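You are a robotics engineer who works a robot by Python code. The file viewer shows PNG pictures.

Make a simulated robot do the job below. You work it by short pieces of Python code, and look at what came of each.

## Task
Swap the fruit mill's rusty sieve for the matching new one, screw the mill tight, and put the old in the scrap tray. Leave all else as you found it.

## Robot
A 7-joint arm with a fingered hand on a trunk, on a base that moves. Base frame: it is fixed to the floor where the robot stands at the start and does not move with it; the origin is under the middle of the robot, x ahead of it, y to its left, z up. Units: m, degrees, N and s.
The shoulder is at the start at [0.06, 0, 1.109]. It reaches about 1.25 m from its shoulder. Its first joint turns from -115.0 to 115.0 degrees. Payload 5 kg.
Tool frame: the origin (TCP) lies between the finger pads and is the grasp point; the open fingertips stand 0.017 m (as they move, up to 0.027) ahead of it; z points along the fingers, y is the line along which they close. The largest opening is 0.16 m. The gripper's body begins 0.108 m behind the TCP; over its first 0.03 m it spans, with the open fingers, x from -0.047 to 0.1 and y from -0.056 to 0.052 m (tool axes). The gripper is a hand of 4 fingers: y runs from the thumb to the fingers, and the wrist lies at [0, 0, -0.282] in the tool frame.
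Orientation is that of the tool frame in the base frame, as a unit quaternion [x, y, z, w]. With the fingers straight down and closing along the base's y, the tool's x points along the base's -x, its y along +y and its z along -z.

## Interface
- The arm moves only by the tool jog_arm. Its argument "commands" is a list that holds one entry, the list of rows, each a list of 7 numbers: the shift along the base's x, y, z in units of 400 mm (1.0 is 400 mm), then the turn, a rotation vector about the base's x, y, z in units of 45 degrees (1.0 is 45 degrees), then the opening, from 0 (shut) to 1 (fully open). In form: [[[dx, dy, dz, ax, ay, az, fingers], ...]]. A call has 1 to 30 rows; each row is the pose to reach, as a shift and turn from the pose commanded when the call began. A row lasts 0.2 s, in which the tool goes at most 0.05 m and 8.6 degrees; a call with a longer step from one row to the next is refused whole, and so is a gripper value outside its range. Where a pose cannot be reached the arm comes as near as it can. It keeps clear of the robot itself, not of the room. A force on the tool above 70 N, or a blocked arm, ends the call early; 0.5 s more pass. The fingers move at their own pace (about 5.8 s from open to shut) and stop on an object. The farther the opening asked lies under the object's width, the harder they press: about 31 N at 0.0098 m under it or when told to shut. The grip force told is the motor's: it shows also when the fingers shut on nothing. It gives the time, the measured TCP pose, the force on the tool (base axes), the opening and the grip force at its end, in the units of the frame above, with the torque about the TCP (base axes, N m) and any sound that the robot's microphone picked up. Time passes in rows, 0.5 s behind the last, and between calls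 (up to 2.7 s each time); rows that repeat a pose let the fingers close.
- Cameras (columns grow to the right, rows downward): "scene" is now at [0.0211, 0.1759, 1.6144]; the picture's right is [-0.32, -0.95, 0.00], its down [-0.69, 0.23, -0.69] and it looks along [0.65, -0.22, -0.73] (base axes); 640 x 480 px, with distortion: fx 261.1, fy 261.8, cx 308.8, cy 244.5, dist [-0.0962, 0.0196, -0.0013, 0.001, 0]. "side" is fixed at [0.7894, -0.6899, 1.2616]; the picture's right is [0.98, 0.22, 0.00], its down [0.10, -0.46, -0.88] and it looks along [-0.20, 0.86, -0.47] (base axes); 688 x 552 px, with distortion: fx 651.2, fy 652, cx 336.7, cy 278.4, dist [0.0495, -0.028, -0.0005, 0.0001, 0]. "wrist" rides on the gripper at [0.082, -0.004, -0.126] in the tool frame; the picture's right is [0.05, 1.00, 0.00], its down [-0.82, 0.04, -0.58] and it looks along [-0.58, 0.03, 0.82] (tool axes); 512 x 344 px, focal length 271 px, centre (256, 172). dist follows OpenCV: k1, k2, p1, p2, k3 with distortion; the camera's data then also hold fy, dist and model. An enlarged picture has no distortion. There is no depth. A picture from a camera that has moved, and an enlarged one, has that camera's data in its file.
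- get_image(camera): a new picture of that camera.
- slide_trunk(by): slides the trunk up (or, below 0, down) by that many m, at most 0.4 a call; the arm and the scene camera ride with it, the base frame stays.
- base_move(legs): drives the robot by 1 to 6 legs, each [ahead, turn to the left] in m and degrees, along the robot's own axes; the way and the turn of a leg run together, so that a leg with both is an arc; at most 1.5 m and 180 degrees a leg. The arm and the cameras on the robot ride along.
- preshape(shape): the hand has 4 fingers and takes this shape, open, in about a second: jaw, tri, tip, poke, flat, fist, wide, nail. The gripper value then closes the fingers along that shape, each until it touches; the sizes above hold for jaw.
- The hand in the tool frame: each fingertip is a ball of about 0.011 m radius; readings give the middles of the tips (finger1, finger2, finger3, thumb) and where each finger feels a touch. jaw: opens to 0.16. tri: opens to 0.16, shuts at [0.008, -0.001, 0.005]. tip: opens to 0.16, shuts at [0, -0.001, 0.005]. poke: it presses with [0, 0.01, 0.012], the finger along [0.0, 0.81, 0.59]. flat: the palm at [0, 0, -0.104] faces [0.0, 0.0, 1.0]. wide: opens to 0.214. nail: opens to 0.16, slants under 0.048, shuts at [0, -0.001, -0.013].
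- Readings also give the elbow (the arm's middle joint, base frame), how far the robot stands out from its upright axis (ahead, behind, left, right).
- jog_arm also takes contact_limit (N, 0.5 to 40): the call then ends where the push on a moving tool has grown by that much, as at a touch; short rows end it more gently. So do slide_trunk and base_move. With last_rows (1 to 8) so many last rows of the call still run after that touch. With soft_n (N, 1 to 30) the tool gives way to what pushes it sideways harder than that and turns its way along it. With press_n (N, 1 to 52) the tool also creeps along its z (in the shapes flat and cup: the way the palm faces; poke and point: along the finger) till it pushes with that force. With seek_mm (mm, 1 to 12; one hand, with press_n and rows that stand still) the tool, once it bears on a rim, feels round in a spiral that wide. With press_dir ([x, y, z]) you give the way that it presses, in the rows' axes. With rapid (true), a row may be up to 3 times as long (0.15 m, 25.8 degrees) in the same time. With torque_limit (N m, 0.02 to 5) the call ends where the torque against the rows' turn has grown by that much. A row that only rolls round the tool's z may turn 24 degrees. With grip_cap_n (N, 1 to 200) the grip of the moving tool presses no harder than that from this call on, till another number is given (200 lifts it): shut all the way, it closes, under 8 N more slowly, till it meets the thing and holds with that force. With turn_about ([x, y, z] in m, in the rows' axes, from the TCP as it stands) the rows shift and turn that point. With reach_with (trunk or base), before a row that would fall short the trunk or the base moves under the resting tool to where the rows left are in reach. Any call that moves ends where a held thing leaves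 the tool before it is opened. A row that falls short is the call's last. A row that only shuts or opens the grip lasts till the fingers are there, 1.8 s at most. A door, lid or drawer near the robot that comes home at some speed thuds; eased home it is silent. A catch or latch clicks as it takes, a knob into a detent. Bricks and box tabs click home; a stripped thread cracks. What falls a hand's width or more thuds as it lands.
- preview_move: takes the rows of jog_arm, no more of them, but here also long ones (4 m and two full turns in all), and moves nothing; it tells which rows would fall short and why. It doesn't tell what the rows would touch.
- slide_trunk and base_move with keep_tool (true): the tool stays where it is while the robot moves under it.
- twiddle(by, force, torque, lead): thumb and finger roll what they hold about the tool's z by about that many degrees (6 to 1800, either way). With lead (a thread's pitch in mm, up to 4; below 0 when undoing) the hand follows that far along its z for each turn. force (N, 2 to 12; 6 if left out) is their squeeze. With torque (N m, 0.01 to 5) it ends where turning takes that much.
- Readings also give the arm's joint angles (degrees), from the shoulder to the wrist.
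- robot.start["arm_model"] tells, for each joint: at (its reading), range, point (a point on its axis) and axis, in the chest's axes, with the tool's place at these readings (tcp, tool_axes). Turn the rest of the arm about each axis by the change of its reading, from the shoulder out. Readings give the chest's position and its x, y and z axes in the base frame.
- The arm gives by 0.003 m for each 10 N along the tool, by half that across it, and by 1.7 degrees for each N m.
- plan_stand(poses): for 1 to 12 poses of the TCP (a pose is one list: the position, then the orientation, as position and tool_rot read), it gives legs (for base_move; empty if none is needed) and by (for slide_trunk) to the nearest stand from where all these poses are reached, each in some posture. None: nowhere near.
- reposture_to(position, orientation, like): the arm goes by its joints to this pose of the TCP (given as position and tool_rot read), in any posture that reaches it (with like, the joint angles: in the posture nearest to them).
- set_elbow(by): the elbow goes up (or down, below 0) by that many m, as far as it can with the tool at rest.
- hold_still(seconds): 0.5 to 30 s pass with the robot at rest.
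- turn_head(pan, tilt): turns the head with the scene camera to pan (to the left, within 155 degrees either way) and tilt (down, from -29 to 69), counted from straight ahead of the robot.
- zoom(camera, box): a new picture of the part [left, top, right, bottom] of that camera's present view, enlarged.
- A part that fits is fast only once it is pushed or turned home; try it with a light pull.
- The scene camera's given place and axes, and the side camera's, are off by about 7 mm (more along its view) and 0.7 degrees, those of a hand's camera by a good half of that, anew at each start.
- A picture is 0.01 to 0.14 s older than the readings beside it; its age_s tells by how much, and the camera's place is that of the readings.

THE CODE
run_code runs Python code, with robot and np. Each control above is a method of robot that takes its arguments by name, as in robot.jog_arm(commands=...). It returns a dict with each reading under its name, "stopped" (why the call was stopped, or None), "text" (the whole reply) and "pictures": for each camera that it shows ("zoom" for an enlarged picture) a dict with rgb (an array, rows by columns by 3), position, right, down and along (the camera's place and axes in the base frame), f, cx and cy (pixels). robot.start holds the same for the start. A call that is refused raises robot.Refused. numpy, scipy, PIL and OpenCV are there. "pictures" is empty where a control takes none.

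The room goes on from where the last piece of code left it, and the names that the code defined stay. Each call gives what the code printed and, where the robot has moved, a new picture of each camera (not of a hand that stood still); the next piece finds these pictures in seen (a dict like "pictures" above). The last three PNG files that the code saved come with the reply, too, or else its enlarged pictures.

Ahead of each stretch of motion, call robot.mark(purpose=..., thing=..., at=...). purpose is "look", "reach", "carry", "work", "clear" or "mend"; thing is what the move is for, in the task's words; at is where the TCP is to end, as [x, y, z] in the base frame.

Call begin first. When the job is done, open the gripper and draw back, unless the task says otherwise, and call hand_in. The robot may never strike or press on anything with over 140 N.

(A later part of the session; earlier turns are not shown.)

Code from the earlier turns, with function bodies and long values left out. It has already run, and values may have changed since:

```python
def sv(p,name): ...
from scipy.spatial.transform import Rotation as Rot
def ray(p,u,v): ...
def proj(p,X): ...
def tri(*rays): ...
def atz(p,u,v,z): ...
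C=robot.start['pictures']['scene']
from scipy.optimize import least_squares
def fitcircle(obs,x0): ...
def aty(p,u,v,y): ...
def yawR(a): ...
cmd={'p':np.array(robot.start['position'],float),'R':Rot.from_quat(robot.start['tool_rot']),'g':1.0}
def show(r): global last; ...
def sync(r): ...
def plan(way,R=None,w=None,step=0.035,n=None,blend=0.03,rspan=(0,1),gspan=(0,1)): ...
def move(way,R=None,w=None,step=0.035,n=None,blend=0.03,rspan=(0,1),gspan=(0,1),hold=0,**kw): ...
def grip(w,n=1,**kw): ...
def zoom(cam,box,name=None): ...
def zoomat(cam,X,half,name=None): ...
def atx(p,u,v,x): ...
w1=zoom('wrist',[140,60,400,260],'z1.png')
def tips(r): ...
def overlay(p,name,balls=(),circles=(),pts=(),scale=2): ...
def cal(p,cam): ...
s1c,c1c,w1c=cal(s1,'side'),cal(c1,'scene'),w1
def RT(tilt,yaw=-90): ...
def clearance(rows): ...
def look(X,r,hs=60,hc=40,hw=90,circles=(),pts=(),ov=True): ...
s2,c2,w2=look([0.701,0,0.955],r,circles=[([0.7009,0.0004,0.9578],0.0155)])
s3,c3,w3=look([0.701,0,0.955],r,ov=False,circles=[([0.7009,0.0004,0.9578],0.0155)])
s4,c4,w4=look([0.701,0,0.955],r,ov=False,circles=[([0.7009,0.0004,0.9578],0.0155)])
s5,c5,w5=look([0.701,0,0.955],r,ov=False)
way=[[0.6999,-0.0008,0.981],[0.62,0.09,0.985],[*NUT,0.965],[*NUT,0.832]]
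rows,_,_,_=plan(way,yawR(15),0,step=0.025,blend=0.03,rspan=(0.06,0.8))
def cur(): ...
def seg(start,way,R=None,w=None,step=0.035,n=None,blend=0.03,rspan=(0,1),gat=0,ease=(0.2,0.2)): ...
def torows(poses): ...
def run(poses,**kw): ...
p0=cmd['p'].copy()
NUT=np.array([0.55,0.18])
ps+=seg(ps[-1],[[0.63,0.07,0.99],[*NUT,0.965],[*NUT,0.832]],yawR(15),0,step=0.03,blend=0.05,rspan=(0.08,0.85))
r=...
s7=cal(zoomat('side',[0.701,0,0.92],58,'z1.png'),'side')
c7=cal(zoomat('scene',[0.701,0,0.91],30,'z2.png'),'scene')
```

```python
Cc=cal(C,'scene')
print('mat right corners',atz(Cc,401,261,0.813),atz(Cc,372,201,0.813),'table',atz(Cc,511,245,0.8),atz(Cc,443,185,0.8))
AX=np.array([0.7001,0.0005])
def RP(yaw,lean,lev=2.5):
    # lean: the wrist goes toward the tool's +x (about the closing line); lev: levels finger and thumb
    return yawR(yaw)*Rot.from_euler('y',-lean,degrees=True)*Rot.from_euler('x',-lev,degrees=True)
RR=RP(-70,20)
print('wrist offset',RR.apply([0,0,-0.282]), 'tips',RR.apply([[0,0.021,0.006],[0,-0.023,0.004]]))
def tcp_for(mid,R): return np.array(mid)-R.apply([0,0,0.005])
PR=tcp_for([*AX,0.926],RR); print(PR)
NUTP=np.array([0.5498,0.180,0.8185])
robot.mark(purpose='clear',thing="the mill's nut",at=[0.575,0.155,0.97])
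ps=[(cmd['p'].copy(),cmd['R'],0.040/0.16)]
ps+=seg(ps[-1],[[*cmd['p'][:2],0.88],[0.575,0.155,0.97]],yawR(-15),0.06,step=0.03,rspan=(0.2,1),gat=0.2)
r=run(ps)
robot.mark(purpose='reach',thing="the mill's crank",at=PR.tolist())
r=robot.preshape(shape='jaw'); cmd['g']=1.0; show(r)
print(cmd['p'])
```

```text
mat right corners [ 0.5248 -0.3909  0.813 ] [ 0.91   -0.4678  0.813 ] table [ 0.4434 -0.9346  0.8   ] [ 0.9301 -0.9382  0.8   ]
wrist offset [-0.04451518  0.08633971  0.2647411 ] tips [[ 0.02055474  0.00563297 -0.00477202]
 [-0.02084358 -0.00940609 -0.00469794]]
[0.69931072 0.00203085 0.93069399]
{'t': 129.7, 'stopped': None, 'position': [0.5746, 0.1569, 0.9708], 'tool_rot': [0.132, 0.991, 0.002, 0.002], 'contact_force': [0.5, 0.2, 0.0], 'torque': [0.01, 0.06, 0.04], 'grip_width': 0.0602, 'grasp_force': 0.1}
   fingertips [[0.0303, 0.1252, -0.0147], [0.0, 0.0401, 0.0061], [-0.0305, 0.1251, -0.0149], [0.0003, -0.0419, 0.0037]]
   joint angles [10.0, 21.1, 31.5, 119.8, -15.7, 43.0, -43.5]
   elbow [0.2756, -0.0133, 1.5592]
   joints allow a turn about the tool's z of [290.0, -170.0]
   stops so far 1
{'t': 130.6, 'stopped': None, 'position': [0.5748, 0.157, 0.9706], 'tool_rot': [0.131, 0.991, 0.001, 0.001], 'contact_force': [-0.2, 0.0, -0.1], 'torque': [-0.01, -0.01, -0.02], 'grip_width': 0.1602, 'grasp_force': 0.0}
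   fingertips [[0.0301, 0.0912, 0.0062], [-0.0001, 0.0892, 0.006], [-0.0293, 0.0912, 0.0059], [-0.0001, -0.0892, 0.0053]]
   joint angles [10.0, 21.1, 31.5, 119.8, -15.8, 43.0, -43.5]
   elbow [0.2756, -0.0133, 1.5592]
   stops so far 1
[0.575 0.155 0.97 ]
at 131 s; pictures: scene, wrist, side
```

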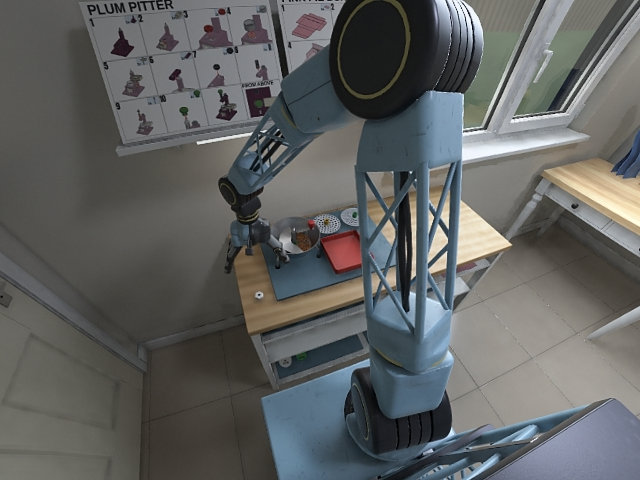

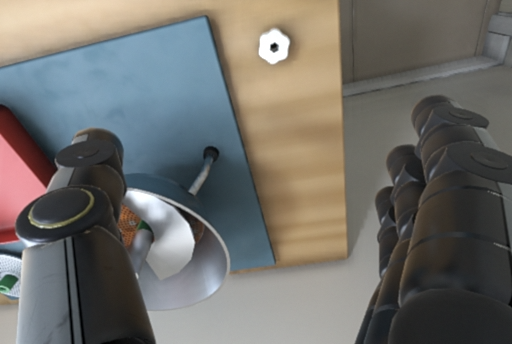

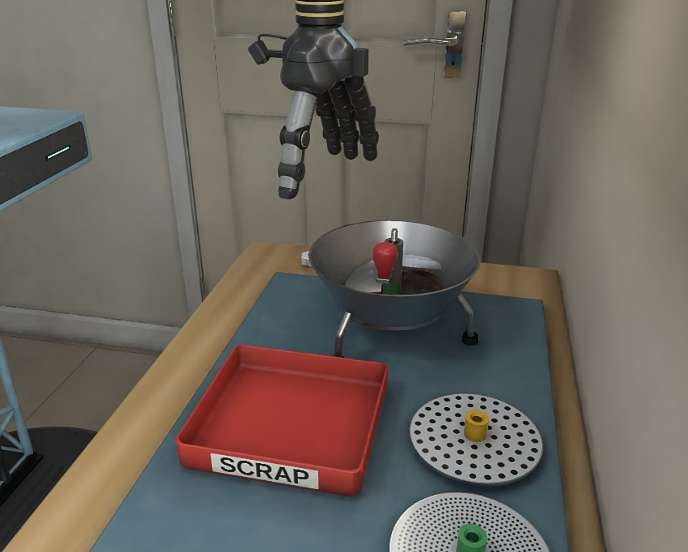

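```python
Wn=seen['wrist']; Cn=seen['scene']
cmd['p']=np.array([0.5747,0.1568,0.9706])
def trim(r,k=0.5):
    d=np.array(r['position'])-cmd['p']; print('off mm',np.round(d*1000,1)); cmd['p']=cmd['p']+k*d
ps=seg(cur(),[[0.66,0.085,0.985],[0.692,0.020,0.962],PR],RR,0.042,n=20,blend=0.04,rspan=(0,0.75))
print(clearance(torows(ps))); t=robot.preview_move(commands=[torows(ps)])['text']; print(t)
assert 'every row is in reach' in t
r=run(ps); trim(r)
s8,c8,w8=look([0.70,0,0.925],r)
```

```text
[0.106 0.105 0.102 0.098 0.093 0.088 0.083 0.077 0.072 0.067 0.063 0.061
 0.059 0.059 0.058 0.06  0.065 0.069 0.072 0.074]
every row is in reach
fingertips at the last pose, as now bent (base frame): [[0.777, 0.058, 0.919], [0.784, 0.03, 0.928], [0.795, 0.005, 0.939], [0.616, -0.032, 0.922]]
{'t': 134.9, 'stopped': None, 'position': [0.6997, 0.0017, 0.9305], 'tool_rot': [0.563, 0.808, -0.083, 0.153], 'contact_force': [0.5, 0.0, 0.3], 'torque': [-0.01, 0.01, 0.0], 'grip_width': 0.0421, 'grasp_force': 0.1}
   fingertips [[0.0293, 0.0311, 0.0059], [0.0008, 0.0306, 0.0063], [-0.0295, 0.0317, 0.0067], [-0.0001, -0.0342, 0.0041]]
   joint angles [-5.3, 28.7, 3.9, 112.1, -35.5, 38.2, 16.3]
   elbow [0.3358, 0.03, 1.524]
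   joints allow a turn about the tool's z of [240.0, -210.0]
   stops so far 1
off mm [ 0.4 -0.3 -0.2]
at 135 s; pictures: scene, wrist, side, z1.png, z2.png, z3.png
```

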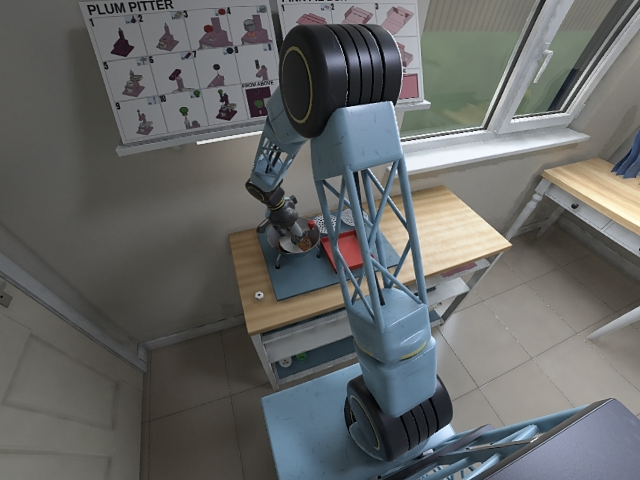

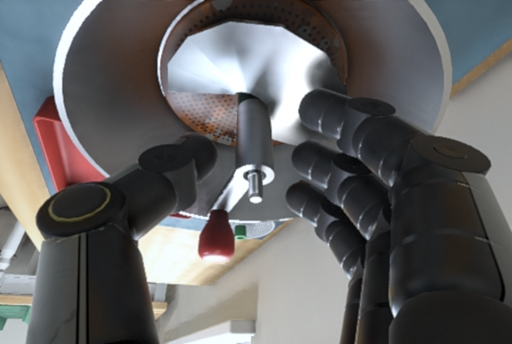

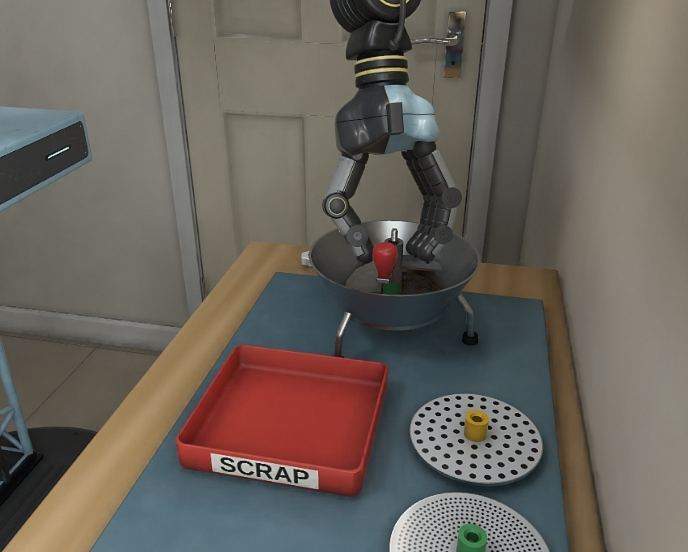

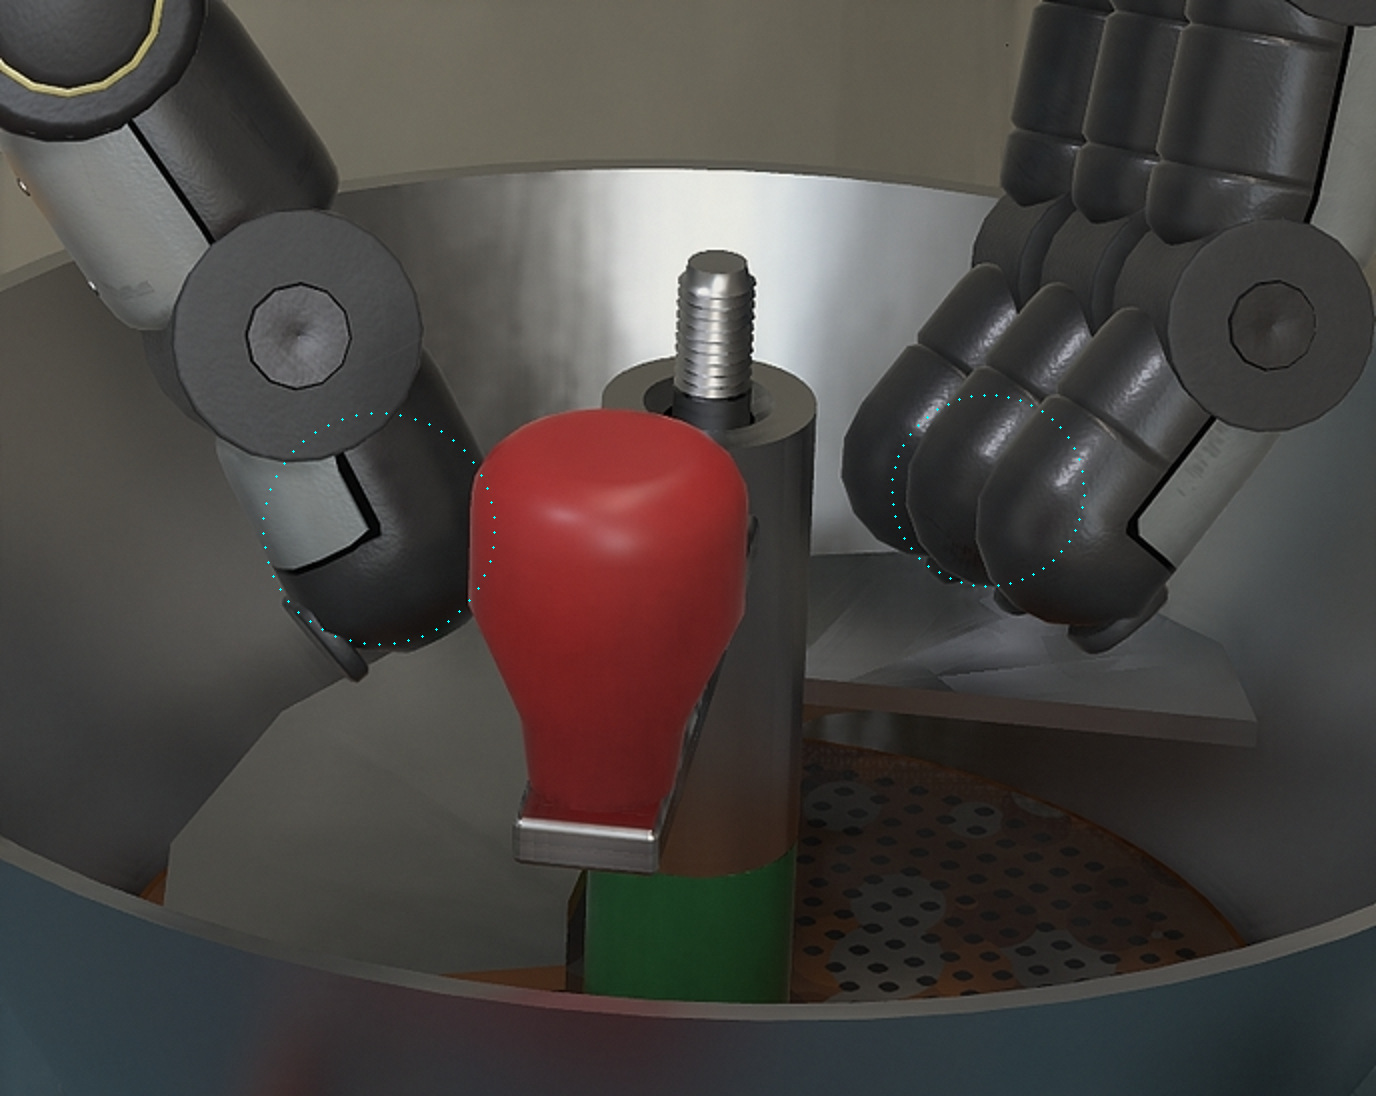

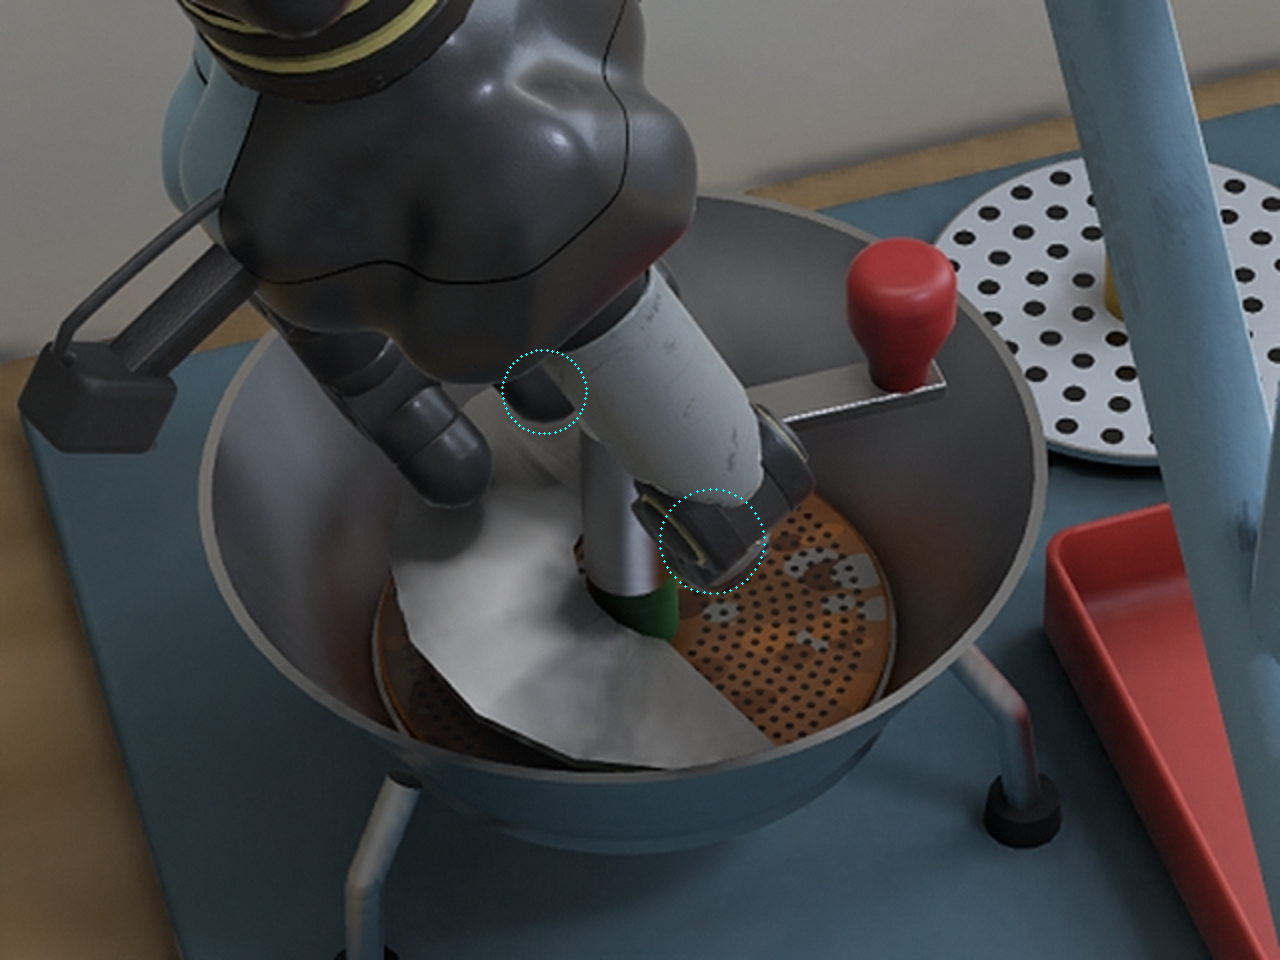

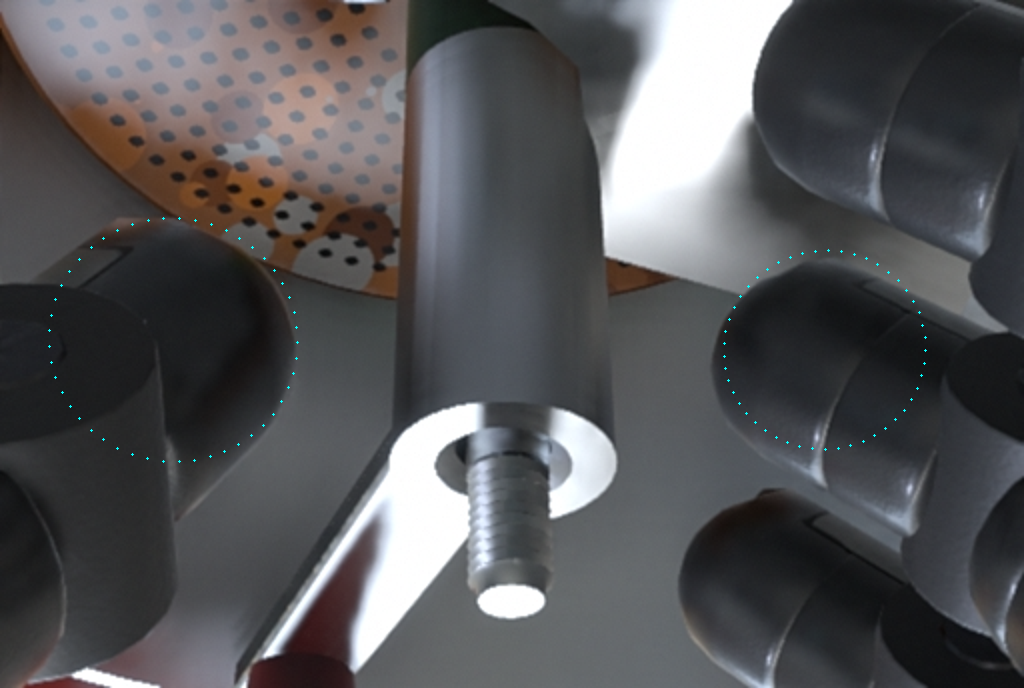

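```python
r8=r
tip_=tri(ray(s8,358,130.5),ray(w8,255.5,299.5)); top_=tri(ray(s8,354,200.5),ray(w8,251,230)); f2=tri(ray(s8,501,246),ray(w8,407,178)); th=tri(ray(s8,194,267),ray(w8,85,171))
print(tip_,top_,f2,th, tips(r)[[1,3]])
ex=np.array([np.cos(np.radians(110)),np.sin(np.radians(110)),0])
dd=((f2[0]+th[0])/2-top_[0])@ex; print('line offset',dd)
dd=float(np.clip(dd,-0.0015,0.0015))*0.7
p=cmd['p']-dd*ex
r=run([(p,RR,0.0)]*7,grip_cap_n=20); trim(r)
s9,c9,w9=look([0.70,0,0.925],r,ov=False)
```

```text
(array([ 0.7002, -0.001 ,  0.9539]), [0.0008, 0.0008]) (array([ 0.7   , -0.0017,  0.9384]), [0.0009, 0.0009]) (array([0.7299, 0.0099, 0.9255]), [0.0009, 0.0009]) (array([ 0.6688, -0.0124,  0.9251]), [0.0007, 0.0007]) [[ 0.72902684  0.01125982  0.92547641]
 [ 0.66838253 -0.01169554  0.92537792]]
line offset 0.0006451747725153574
{'t': 138.1, 'stopped': None, 'position': [0.6968, 0.0005, 0.9301], 'tool_rot': [0.562, 0.808, -0.084, 0.154], 'contact_force': [-4.0, -0.8, -0.7], 'torque': [-0.06, -0.04, -0.01], 'grip_width': 0.0084, 'grasp_force': 20.0}
   mean force [-3.54, -0.61, -0.09]
   fingertips [[0.0297, 0.001, 0.0037], [0.0002, 0.0213, 0.0066], [-0.0301, 0.0013, 0.0038], [0.0002, -0.0182, 0.0036]]
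   touch [None, [-0.0004, 0.0128, 0.0064], [-0.0252, -0.005, 0.0094], [0.0012, -0.0083, 0.0031]]
   joint angles [-5.3, 28.6, 3.8, 112.4, -35.6, 38.0, 16.4]
   elbow [0.3358, 0.03, 1.524]
   joints allow a turn about the tool's z of [240.0, -210.0]
   stops so far 1
off mm [-2.9 -0.9 -0.5]
at 138 s; pictures: scene, wrist, side, z1.png, z2.png, z3.png
```

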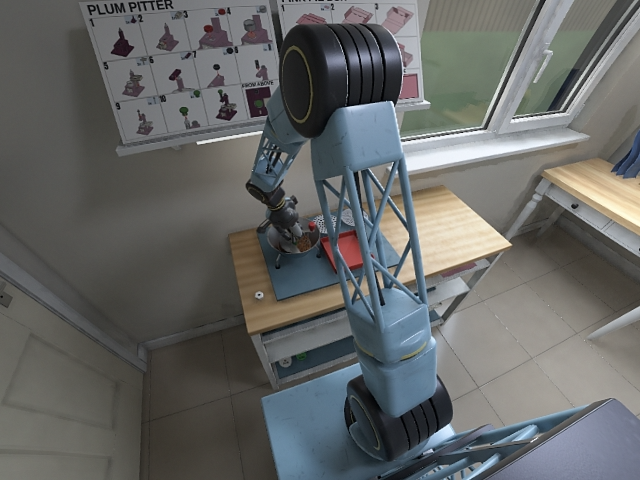

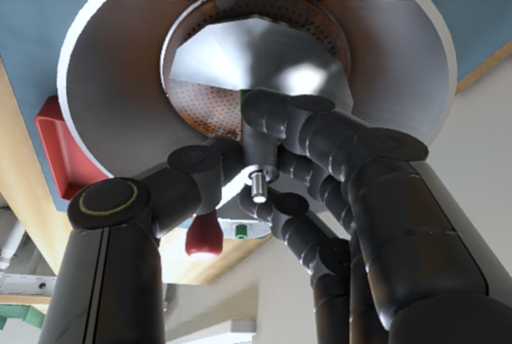

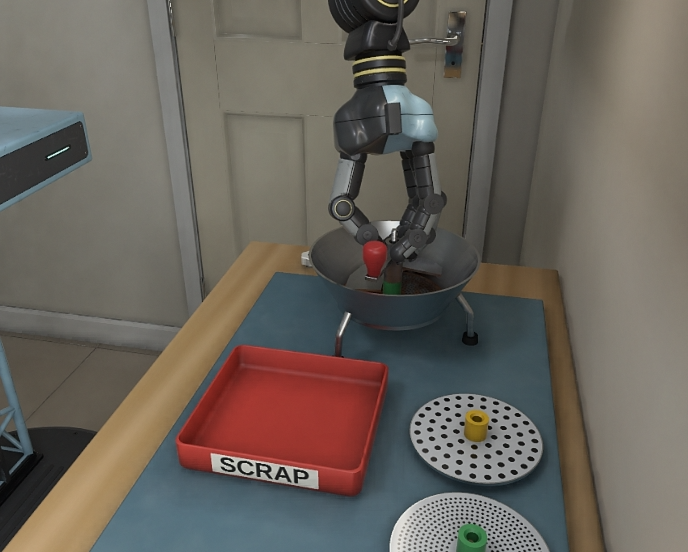

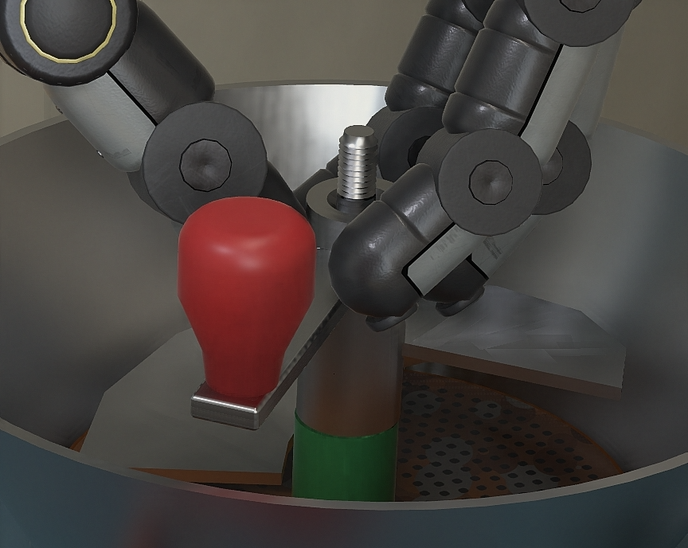

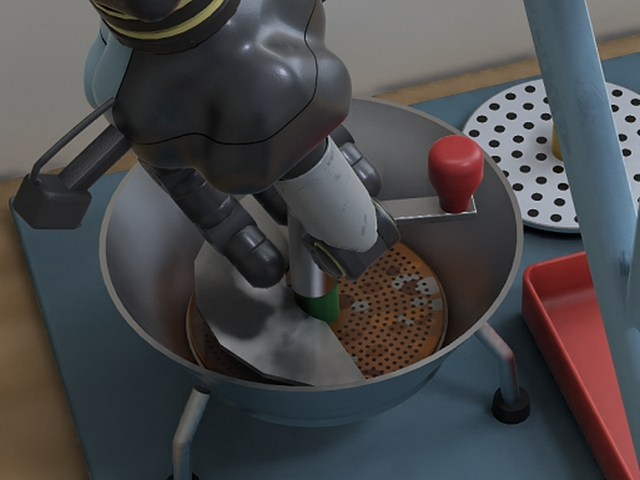

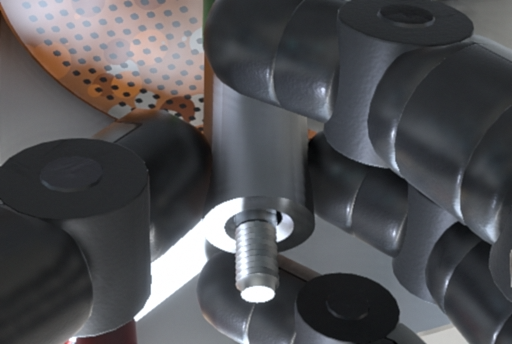

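```python
r9=r
cmd['p']=np.array(r['position'])+[0.0005,0.0001,0]
p0=cmd['p'].copy(); p1=p0+[-0.001,-0.0003,0]
ps=[(p1+[0,0,0.002],RR,0.0)]+seg((p1+[0,0,0.002],RR,0.0),[p1+[0,0,0.073]],step=0.008,ease=(0.15,0.15))
print(clearance(torows(ps)))
robot.mark(purpose='carry',thing="the mill's crank",at=[0.58,-0.52,0.85])
r=run(ps+[ps[-1]]*2,contact_limit=12); trim(r)
s10,c10,w10=look([0.70,0,0.975],r,hs=80,hc=45,hw=150,ov=False)
```

```text
[0.074 0.072 0.067 0.062 0.056 0.051 0.046 0.042 0.038 0.034 0.031 0.03 ]
{'t': 142.1, 'stopped': None, 'position': [0.6989, 0.0002, 1.004], 'tool_rot': [0.561, 0.809, -0.083, 0.155], 'contact_force': [0.8, 0.1, -0.4], 'torque': [0.04, 0.0, -0.02], 'grip_width': 0.006, 'grasp_force': 20.0}
   mean force [-0.06, 0.06, -1.72]
   fingertips [[0.0302, -0.0005, 0.0027], [-0.0001, 0.0218, 0.0067], [-0.03, -0.0011, 0.0047], [-0.0003, -0.017, 0.003]]
   touch [None, [-0.0008, 0.0136, 0.006], [-0.0242, -0.0026, 0.0123], [0.0013, -0.0078, 0.0032]]
   joint angles [-3.5, 23.1, 5.9, 110.0, -31.1, 45.0, 10.3]
   elbow [0.2924, 0.022, 1.5487]
   joints allow a turn about the tool's z of [240.0, -200.0]
   stops so far 1
off mm [ 2.6 -0.1  0.9]
at 142 s; pictures: scene, wrist, side, z1.png, z2.png, z3.png
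```

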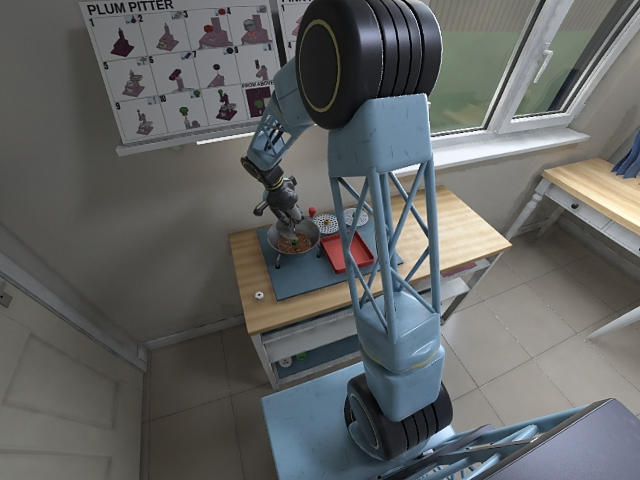

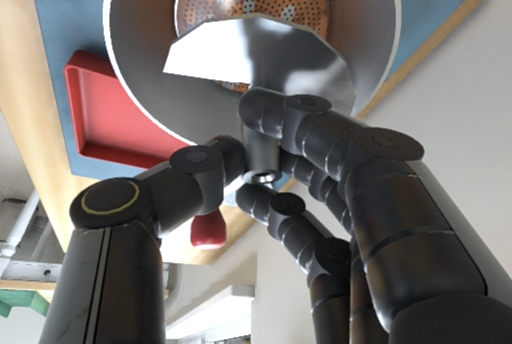

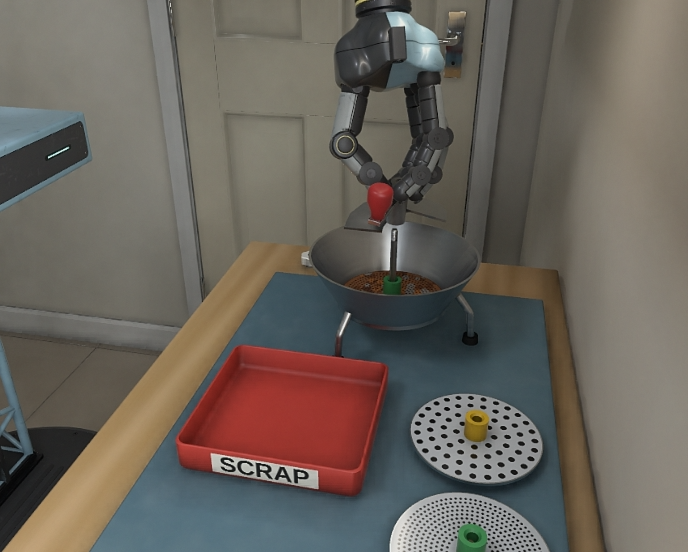

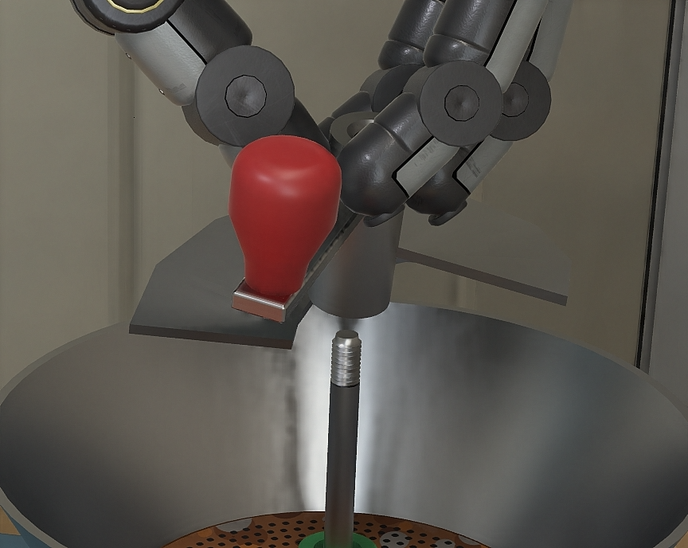

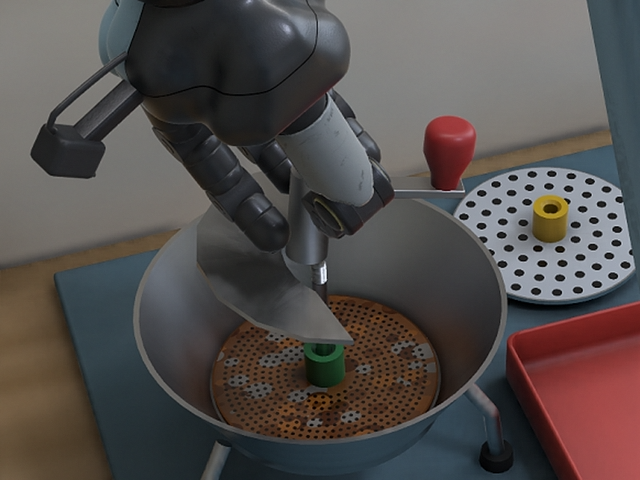

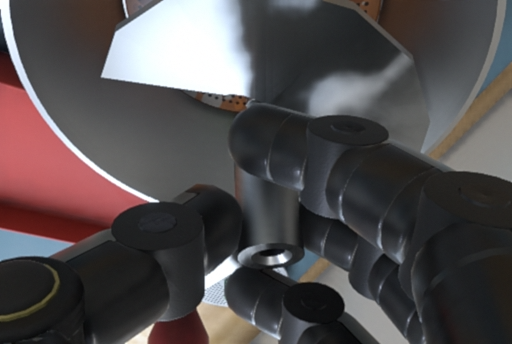

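```python
r10=r; sync(r)
print('crank corners',tri(ray(s7,247,391),ray(c7,522,150)),tri(ray(s7,322,398),ray(c7,516,135)))
print('knob',tri(ray(s7,297,196),ray(c7,494,64)),'sleeve top',tri(ray(s7,349,177),ray(c7,308,169)),'tip',tri(ray(s7,352.5,101),ray(c7,303,137)))
print('high outer',tri(ray(s7,634,339),ray(c7,265,127)),aty(s7,634,353,0.0))
print('sleeve bottom front',aty(s7,336,427,-0.0115))
```

```text
crank corners (array([ 0.6946, -0.0787,  0.93  ]), [0.0007, 0.0007]) (array([ 0.7067, -0.0793,  0.9288]), [0.0015, 0.0015])
knob (array([ 0.7016, -0.0706,  0.9667]), [0.0013, 0.0013]) sleeve top (array([ 0.7015, -0.0013,  0.9384]), [0.0006, 0.0006]) tip (array([ 7.013e-01, -1.000e-04,  9.543e-01]), [0.0006, 0.0006])
high outer (array([ 7.594e-01, -5.000e-04,  9.081e-01]), [0.0001, 0.0001]) [0.7595 0.     0.9046]
sleeve bottom front [ 0.7019 -0.0115  0.8869]
at 142 s; pictures: none, as the robot has not moved
```

```python
M=dict(top=(0,0,0),bot=(0,0,-0.0515),cl=(-0.006,-0.078,-0.009),cr=(0.006,-0.078,-0.009),clb=(-0.006,-0.078,-0.013),crb=(0.006,-0.078,-0.013),knob=(0,-0.070,0.0283),
 ho=(0.058,0.0005,-0.0308),hob=(0.058,0.0005,-0.0338),lo=(-0.0545,-0.0195,-0.0674),lob=(-0.0545,-0.0195,-0.0704),li=(-0.0113,-0.004,-0.0674),lib=(-0.0113,-0.004,-0.0704))
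M={k:np.array(v,float) for k,v in M.items()}
def fitpose(obs,x0,verbose=True):
    def res(x):
        R=Rot.from_rotvec(x[3:]); out=[]
        for p,d in obs:
            for k,uv in d.items():
                X=x[:3]+R.apply(M[k]); out+=list((proj(p,X)[0]-uv)/p['f']*np.linalg.norm(X-p['position'])*1000)
        return np.array(out)
    s=least_squares(res,x0,loss='soft_l1',x_scale=[.001]*3+[.02]*3)
    if verbose: print('res mm',np.round(s.fun,1))
    R=Rot.from_rotvec(s.x[3:]); print('top',s.x[:3].round(4),'rotvec deg',np.degrees(s.x[3:]).round(1),'axis',R.apply([0,0,1]).round(3),'bot',(s.x[:3]+R.apply(M['bot'])).round(4))
    return s.x[:3],R
o10=[(s10,dict(cl=(232,288),cr=(286,305),lo=(130,323),lob=(129,333),li=(293,338),lib=(292,348),ho=(567,296),hob=(566,305),knob=(287,149),bot=(350,301))),
     (c10,dict(cl=(465,192),cr=(461,183),knob=(451,125),lo=(353,339),bot=(306,251))),(w10,dict(lo=(103,78),top=(271,255)))]
pt,Rr=fitpose(o10,np.r_[0.70,0,1.01,0,0,0])
Rh=Rot.from_quat(r10['tool_rot']); ph=np.array(r10['position'])
rel_R=Rh.inv()*Rr; rel_p=Rh.inv().apply(pt-ph)
def bladepts():
    out=[]
    for th in np.linspace(0,200,9):
        z=-0.0338-0.0366*th/200
        for rr in (0.012,0.058): out.append([rr*np.cos(np.radians(th)),rr*np.sin(np.radians(th)),z])
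    return np.array(out)
BL=bladepts()
n=np.cross(M['hob']-M['lib'],M['crb']-M['lib']); n=n/np.linalg.norm(n)*np.sign(n[2]); print('n',n,np.degrees(np.arccos(n[2])))
print('heights',((BL-M['lib'])@n).round(4),{k:round(float((v-M['lib'])@n),4) for k,v in M.items()})
print('tips over plane',((Rr.inv().apply(tips(r10)-pt)-M['lib'])@n).round(4))
op=np.array(r8['fingertips']); print('open tips',((rel_R.inv().apply(op-rel_p)-M['lib'])@n).round(4))
ax=np.cross(n,[0,0,1]); Rlie=Rot.from_rotvec(ax/np.linalg.norm(ax)*np.arccos(n[2]))
for com in ([0,0.003,-0.035],[0,-0.006,-0.028],[0,-0.018,-0.02]):
    print('com',Rlie.apply(com-M['lib']).round(3))
print('supports',Rlie.apply([M['hob']-M['lib'],M['crb']-M['lib']]).round(3))
for yw in (0,-20,-40):
    Rl=Rot.from_euler('z',yw,degrees=True)*Rlie; Rp=Rl*rel_R.inv(); print(yw,'wrist',Rp.apply([0,0,-0.282]).round(3),'y',Rp.apply([0,1,0]).round(2))
allp=np.array([pt+Rr.apply(v) for v in list(M.values())+list(BL)])
overlay(s10,'z1.png',pts=allp); overlay(c10,'z2.png',pts=allp)
```

```text
res mm [ 0.7  0.5 -1.3 -0.1  0.2 -0.1  0.2 -0.3  1.   1.2  0.9  1.  -0.2 -0.3
 -0.4 -0.1  0.5 -0.3 -0.6 -0.6 -0.4  0.8 -0.2 -1.1  1.7 -0.6 -0.4  2.1
  0.2  2.4 -1.2  0.   1.2  2.6]
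top [ 7.0600e-01 -8.0000e-04  1.0122e+00] rotvec deg [  7.    7.4 -11.6] axis [ 0.115 -0.134  0.984] bot [0.7001 0.0061 0.9615]
n [-0.43231989  0.48739488  0.75864731] 40.65490771066141
heights [ 0.0196 -0.0002  0.0191  0.0106  0.019   0.0234  0.0187  0.0352  0.0176
  0.0431  0.0152  0.045   0.0114  0.0399  0.0062  0.028  -0.0001  0.011 ] {'top': 0.0505, 'bot': 0.0114, 'cl': 0.0082, 'cr': 0.003, 'clb': 0.0052, 'crb': -0.0, 'knob': 0.0378, 'ho': 0.0023, 'hob': -0.0, 'lo': 0.0134, 'lob': 0.0111, 'li': 0.0023, 'lib': 0.0}
tips over plane [0.0483 0.0385 0.0355 0.0429]
open tips [0.0444 0.0389 0.033  0.0421]
com [ 0.026 -0.01   0.025]
com [ 0.028 -0.021  0.026]
com [ 0.03  -0.035  0.027]
supports [[ 0.078 -0.006 -0.   ]
 [ 0.031 -0.09  -0.   ]]
0 wrist [ 0.031 -0.041  0.277] y [ 0.85  0.52 -0.02]
-20 wrist [ 0.015 -0.049  0.277] y [ 0.98  0.2  -0.02]
-40 wrist [-0.002 -0.051  0.277] y [ 0.99 -0.15 -0.02]
at 142 s; pictures: z1.png, z2.png
```

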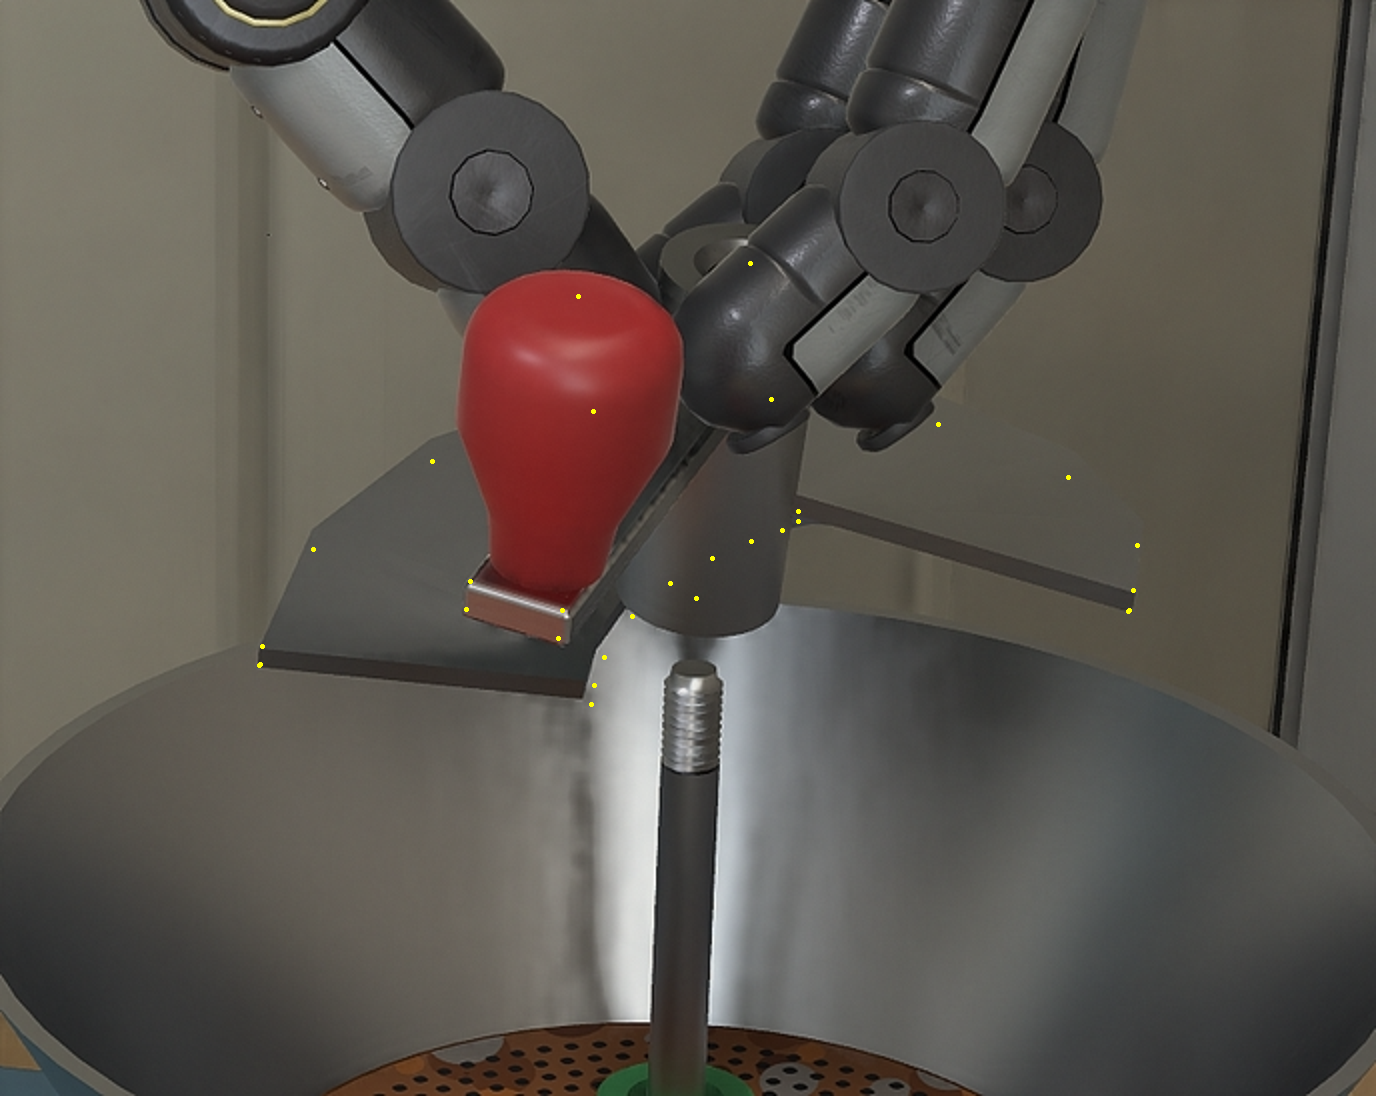

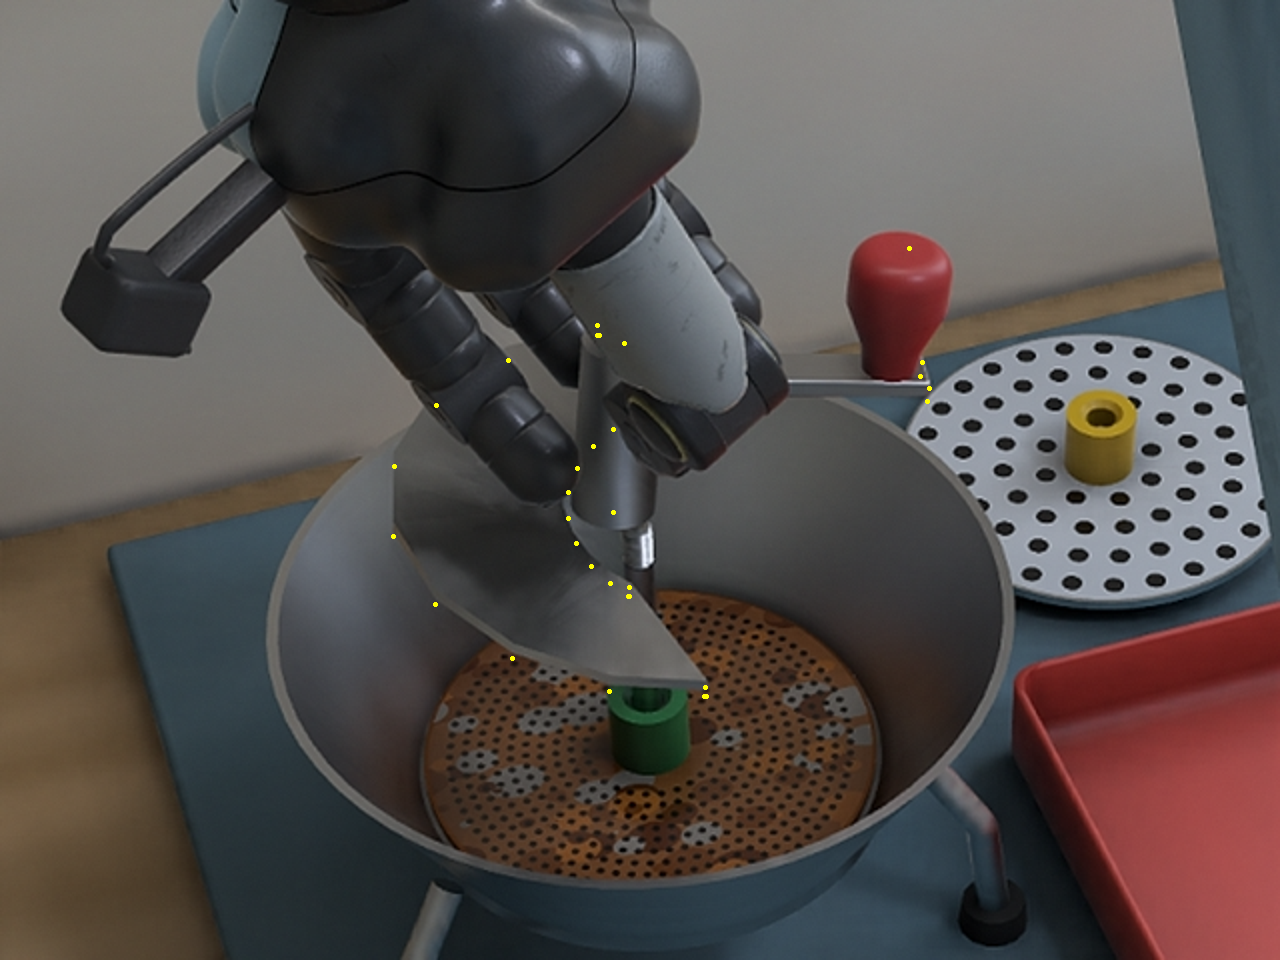

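```python
TZ=0.801
Rl=Rot.from_euler('z',-12,degrees=True)*Rlie
P1=np.array([0.555,-0.47,TZ]); top_l=P1-Rl.apply(M['lib'])
Rpl=Rl*rel_R.inv(); Ppl=top_l-Rpl.apply(rel_p); print(Ppl)
ps=seg(cur(),[[0.625,-0.02,1.018],[Ppl[0],Ppl[1]+0.03,0.94],Ppl+[0,0,0.014]],Rpl,0,step=0.035,blend=0.07,rspan=(0.15,0.9))
print(len(ps),clearance(torows(ps))); t=robot.preview_move(commands=[torows(ps)])['text']; print(t)
assert 'every row is in reach' in t and clearance(torows(ps)).min()>0.015
robot.mark(purpose='carry',thing="the mill's crank",at=Ppl.tolist())
r=run(ps); trim(r)
if not r['stopped']:
    r=run(seg(cur(),[Ppl-[0,0,0.006]],step=0.002,ease=(0,0)),contact_limit=3)
c11=cal(zoomat('scene',Ppl,35,'z1.png'),'scene'); w11=zoomat('wrist',np.array(r['position'])-[0,0,0.02],150,'z2.png')
```

```text
[ 0.58033965 -0.50300949  0.84653353]
23 [0.031 0.041 0.057 0.078 0.095 0.095 0.094 0.093 0.093 0.093 0.092 0.092
 0.092 0.092 0.093 0.094 0.096 0.099 0.11  0.126 0.139 0.148 0.151]
every row is in reach
fingertips at the last pose, as now bent (base frame): [[0.57, -0.474, 0.863], [0.6, -0.494, 0.853], [0.588, -0.53, 0.85], [0.564, -0.508, 0.858]]
{'t': 147.2, 'stopped': None, 'position': [0.5803, -0.5028, 0.8601], 'tool_rot': [0.576, 0.813, 0.043, -0.08], 'contact_force': [-0.5, 0.7, -1.3], 'torque': [0.01, -0.01, -0.02], 'grip_width': 0.0045, 'grasp_force': 19.7}
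   fingertips [[0.0302, -0.0005, 0.0027], [-0.0004, 0.0213, 0.0066], [-0.0301, 0.0007, 0.0064], [0.0, -0.0175, 0.0046]]
   touch [None, [-0.0007, 0.0138, 0.007], [-0.0243, -0.0027, 0.0126], [0.0014, -0.0071, 0.004]]
   joint angles [50.2, 47.9, 7.6, 84.1, -2.6, 58.1, -62.4]
   elbow [0.3213, -0.3042, 1.4108]
   joints allow a turn about the tool's z of [270.0, -140.0]
   stops so far 1
off mm [-0.   0.2 -0.4]
{'t': 149.8, 'stopped': "stopped in row 10: the force on the tool changed by as much as was asked; the commanded pose now lies on the row's line, as far along as the tool got", 'position': [0.5805, -0.503, 0.8472], 'tool_rot': [0.576, 0.813, 0.043, -0.08], 'contact_force': [-0.3, 0.0, 0.2], 'torque': [-0.01, 0.01, -0.01], 'grip_width': 0.0045, 'grasp_force': 20.0}
   fingertips [[0.0302, -0.0005, 0.0027], [-0.0004, 0.0213, 0.0066], [-0.0296, 0.0014, 0.0054], [0.0, -0.0175, 0.0046]]
   touch [None, [-0.0011, 0.0135, 0.0067], [-0.024, -0.0029, 0.0126], [0.0015, -0.0067, 0.0041]]
   joint angles [50.1, 49.0, 7.5, 84.0, -2.7, 57.1, -62.4]
   elbow [0.322, -0.3095, 1.4034]
   joints allow a turn about the tool's z of [270.0, -140.0]
   stops so far 1
   stopped in row 10 the force on the tool changed by as much as was asked; the commanded pose now lies on the row's line, as far along as the tool got
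at 150 s; pictures: scene, wrist, side, z1.png, z2.png
```

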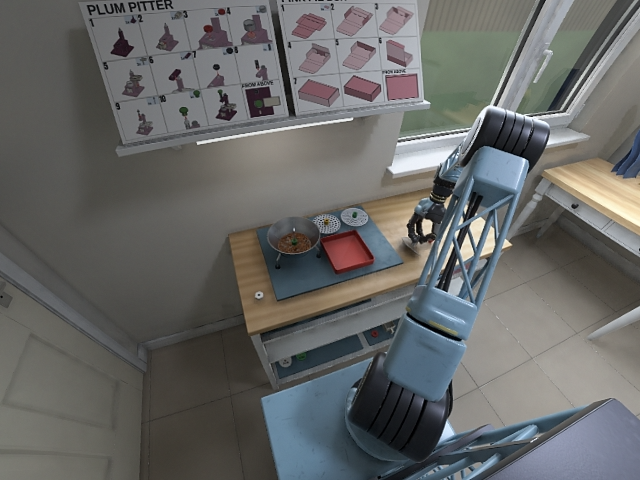

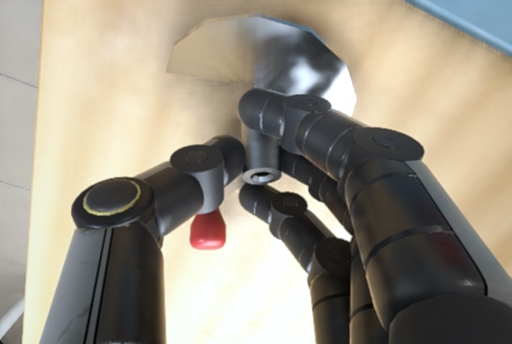

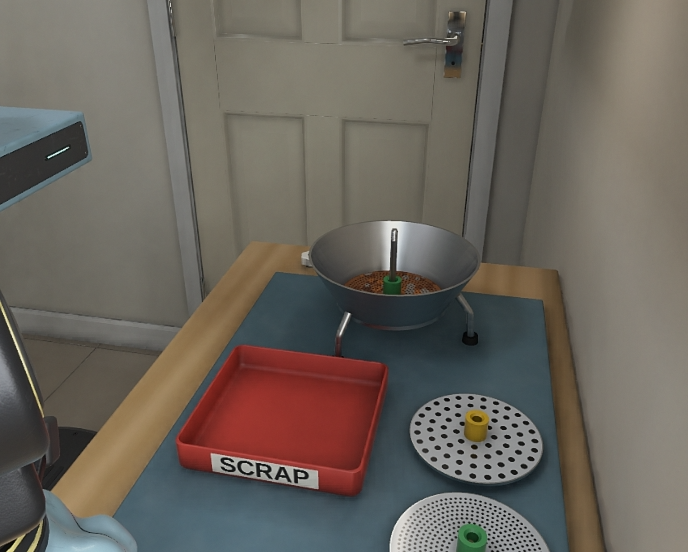

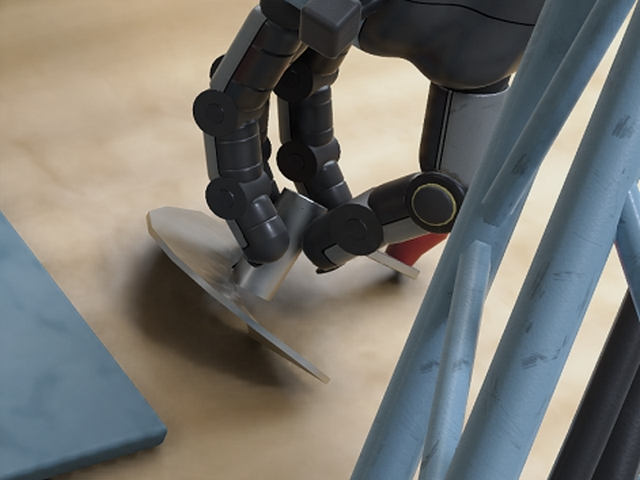

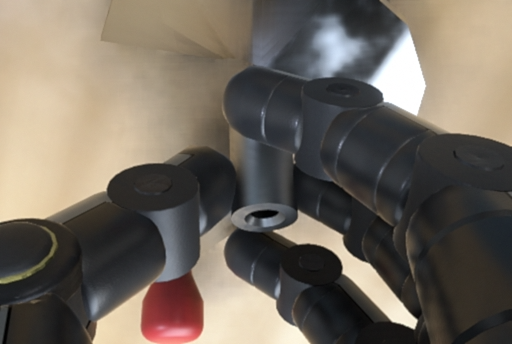

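```python
r11=r
robot.mark(purpose='clear',thing="the mill's crank",at=(cmd['p']+[0,0,0.08]).tolist())
r=run([(cmd['p'].copy(),cmd['R'],0.044/0.16)]); r12=r
c12=cal(zoomat('scene',Ppl,35,'z1.png'),'scene'); w12=zoomat('wrist',np.array(r['position'])-[0,0,0.02],190,'z2.png')
c13=cal(zoom('scene',[260,195,380,285],'z3.png'),'scene')
```

```text
{'t': 151.7, 'stopped': None, 'position': [0.5794, -0.5036, 0.8471], 'tool_rot': [0.576, 0.813, 0.043, -0.08], 'contact_force': [-0.4, -0.1, -0.2], 'torque': [0.01, -0.02, -0.01], 'grip_width': 0.0458, 'grasp_force': 0.1}
   mean force [0.31, -0.06, 0.06]
   fingertips [[0.0306, 0.0319, 0.0063], [0.0004, 0.035, 0.006], [-0.0297, 0.0321, 0.0063], [0.0004, -0.0354, 0.0044]]
   joint angles [50.2, 49.0, 7.5, 84.1, -2.7, 57.0, -62.4]
   elbow [0.322, -0.3095, 1.4034]
   joints allow a turn about the tool's z of [270.0, -140.0]
   stops so far 1
at 152 s; pictures: scene, wrist, side, z1.png, z2.png, z3.png
```

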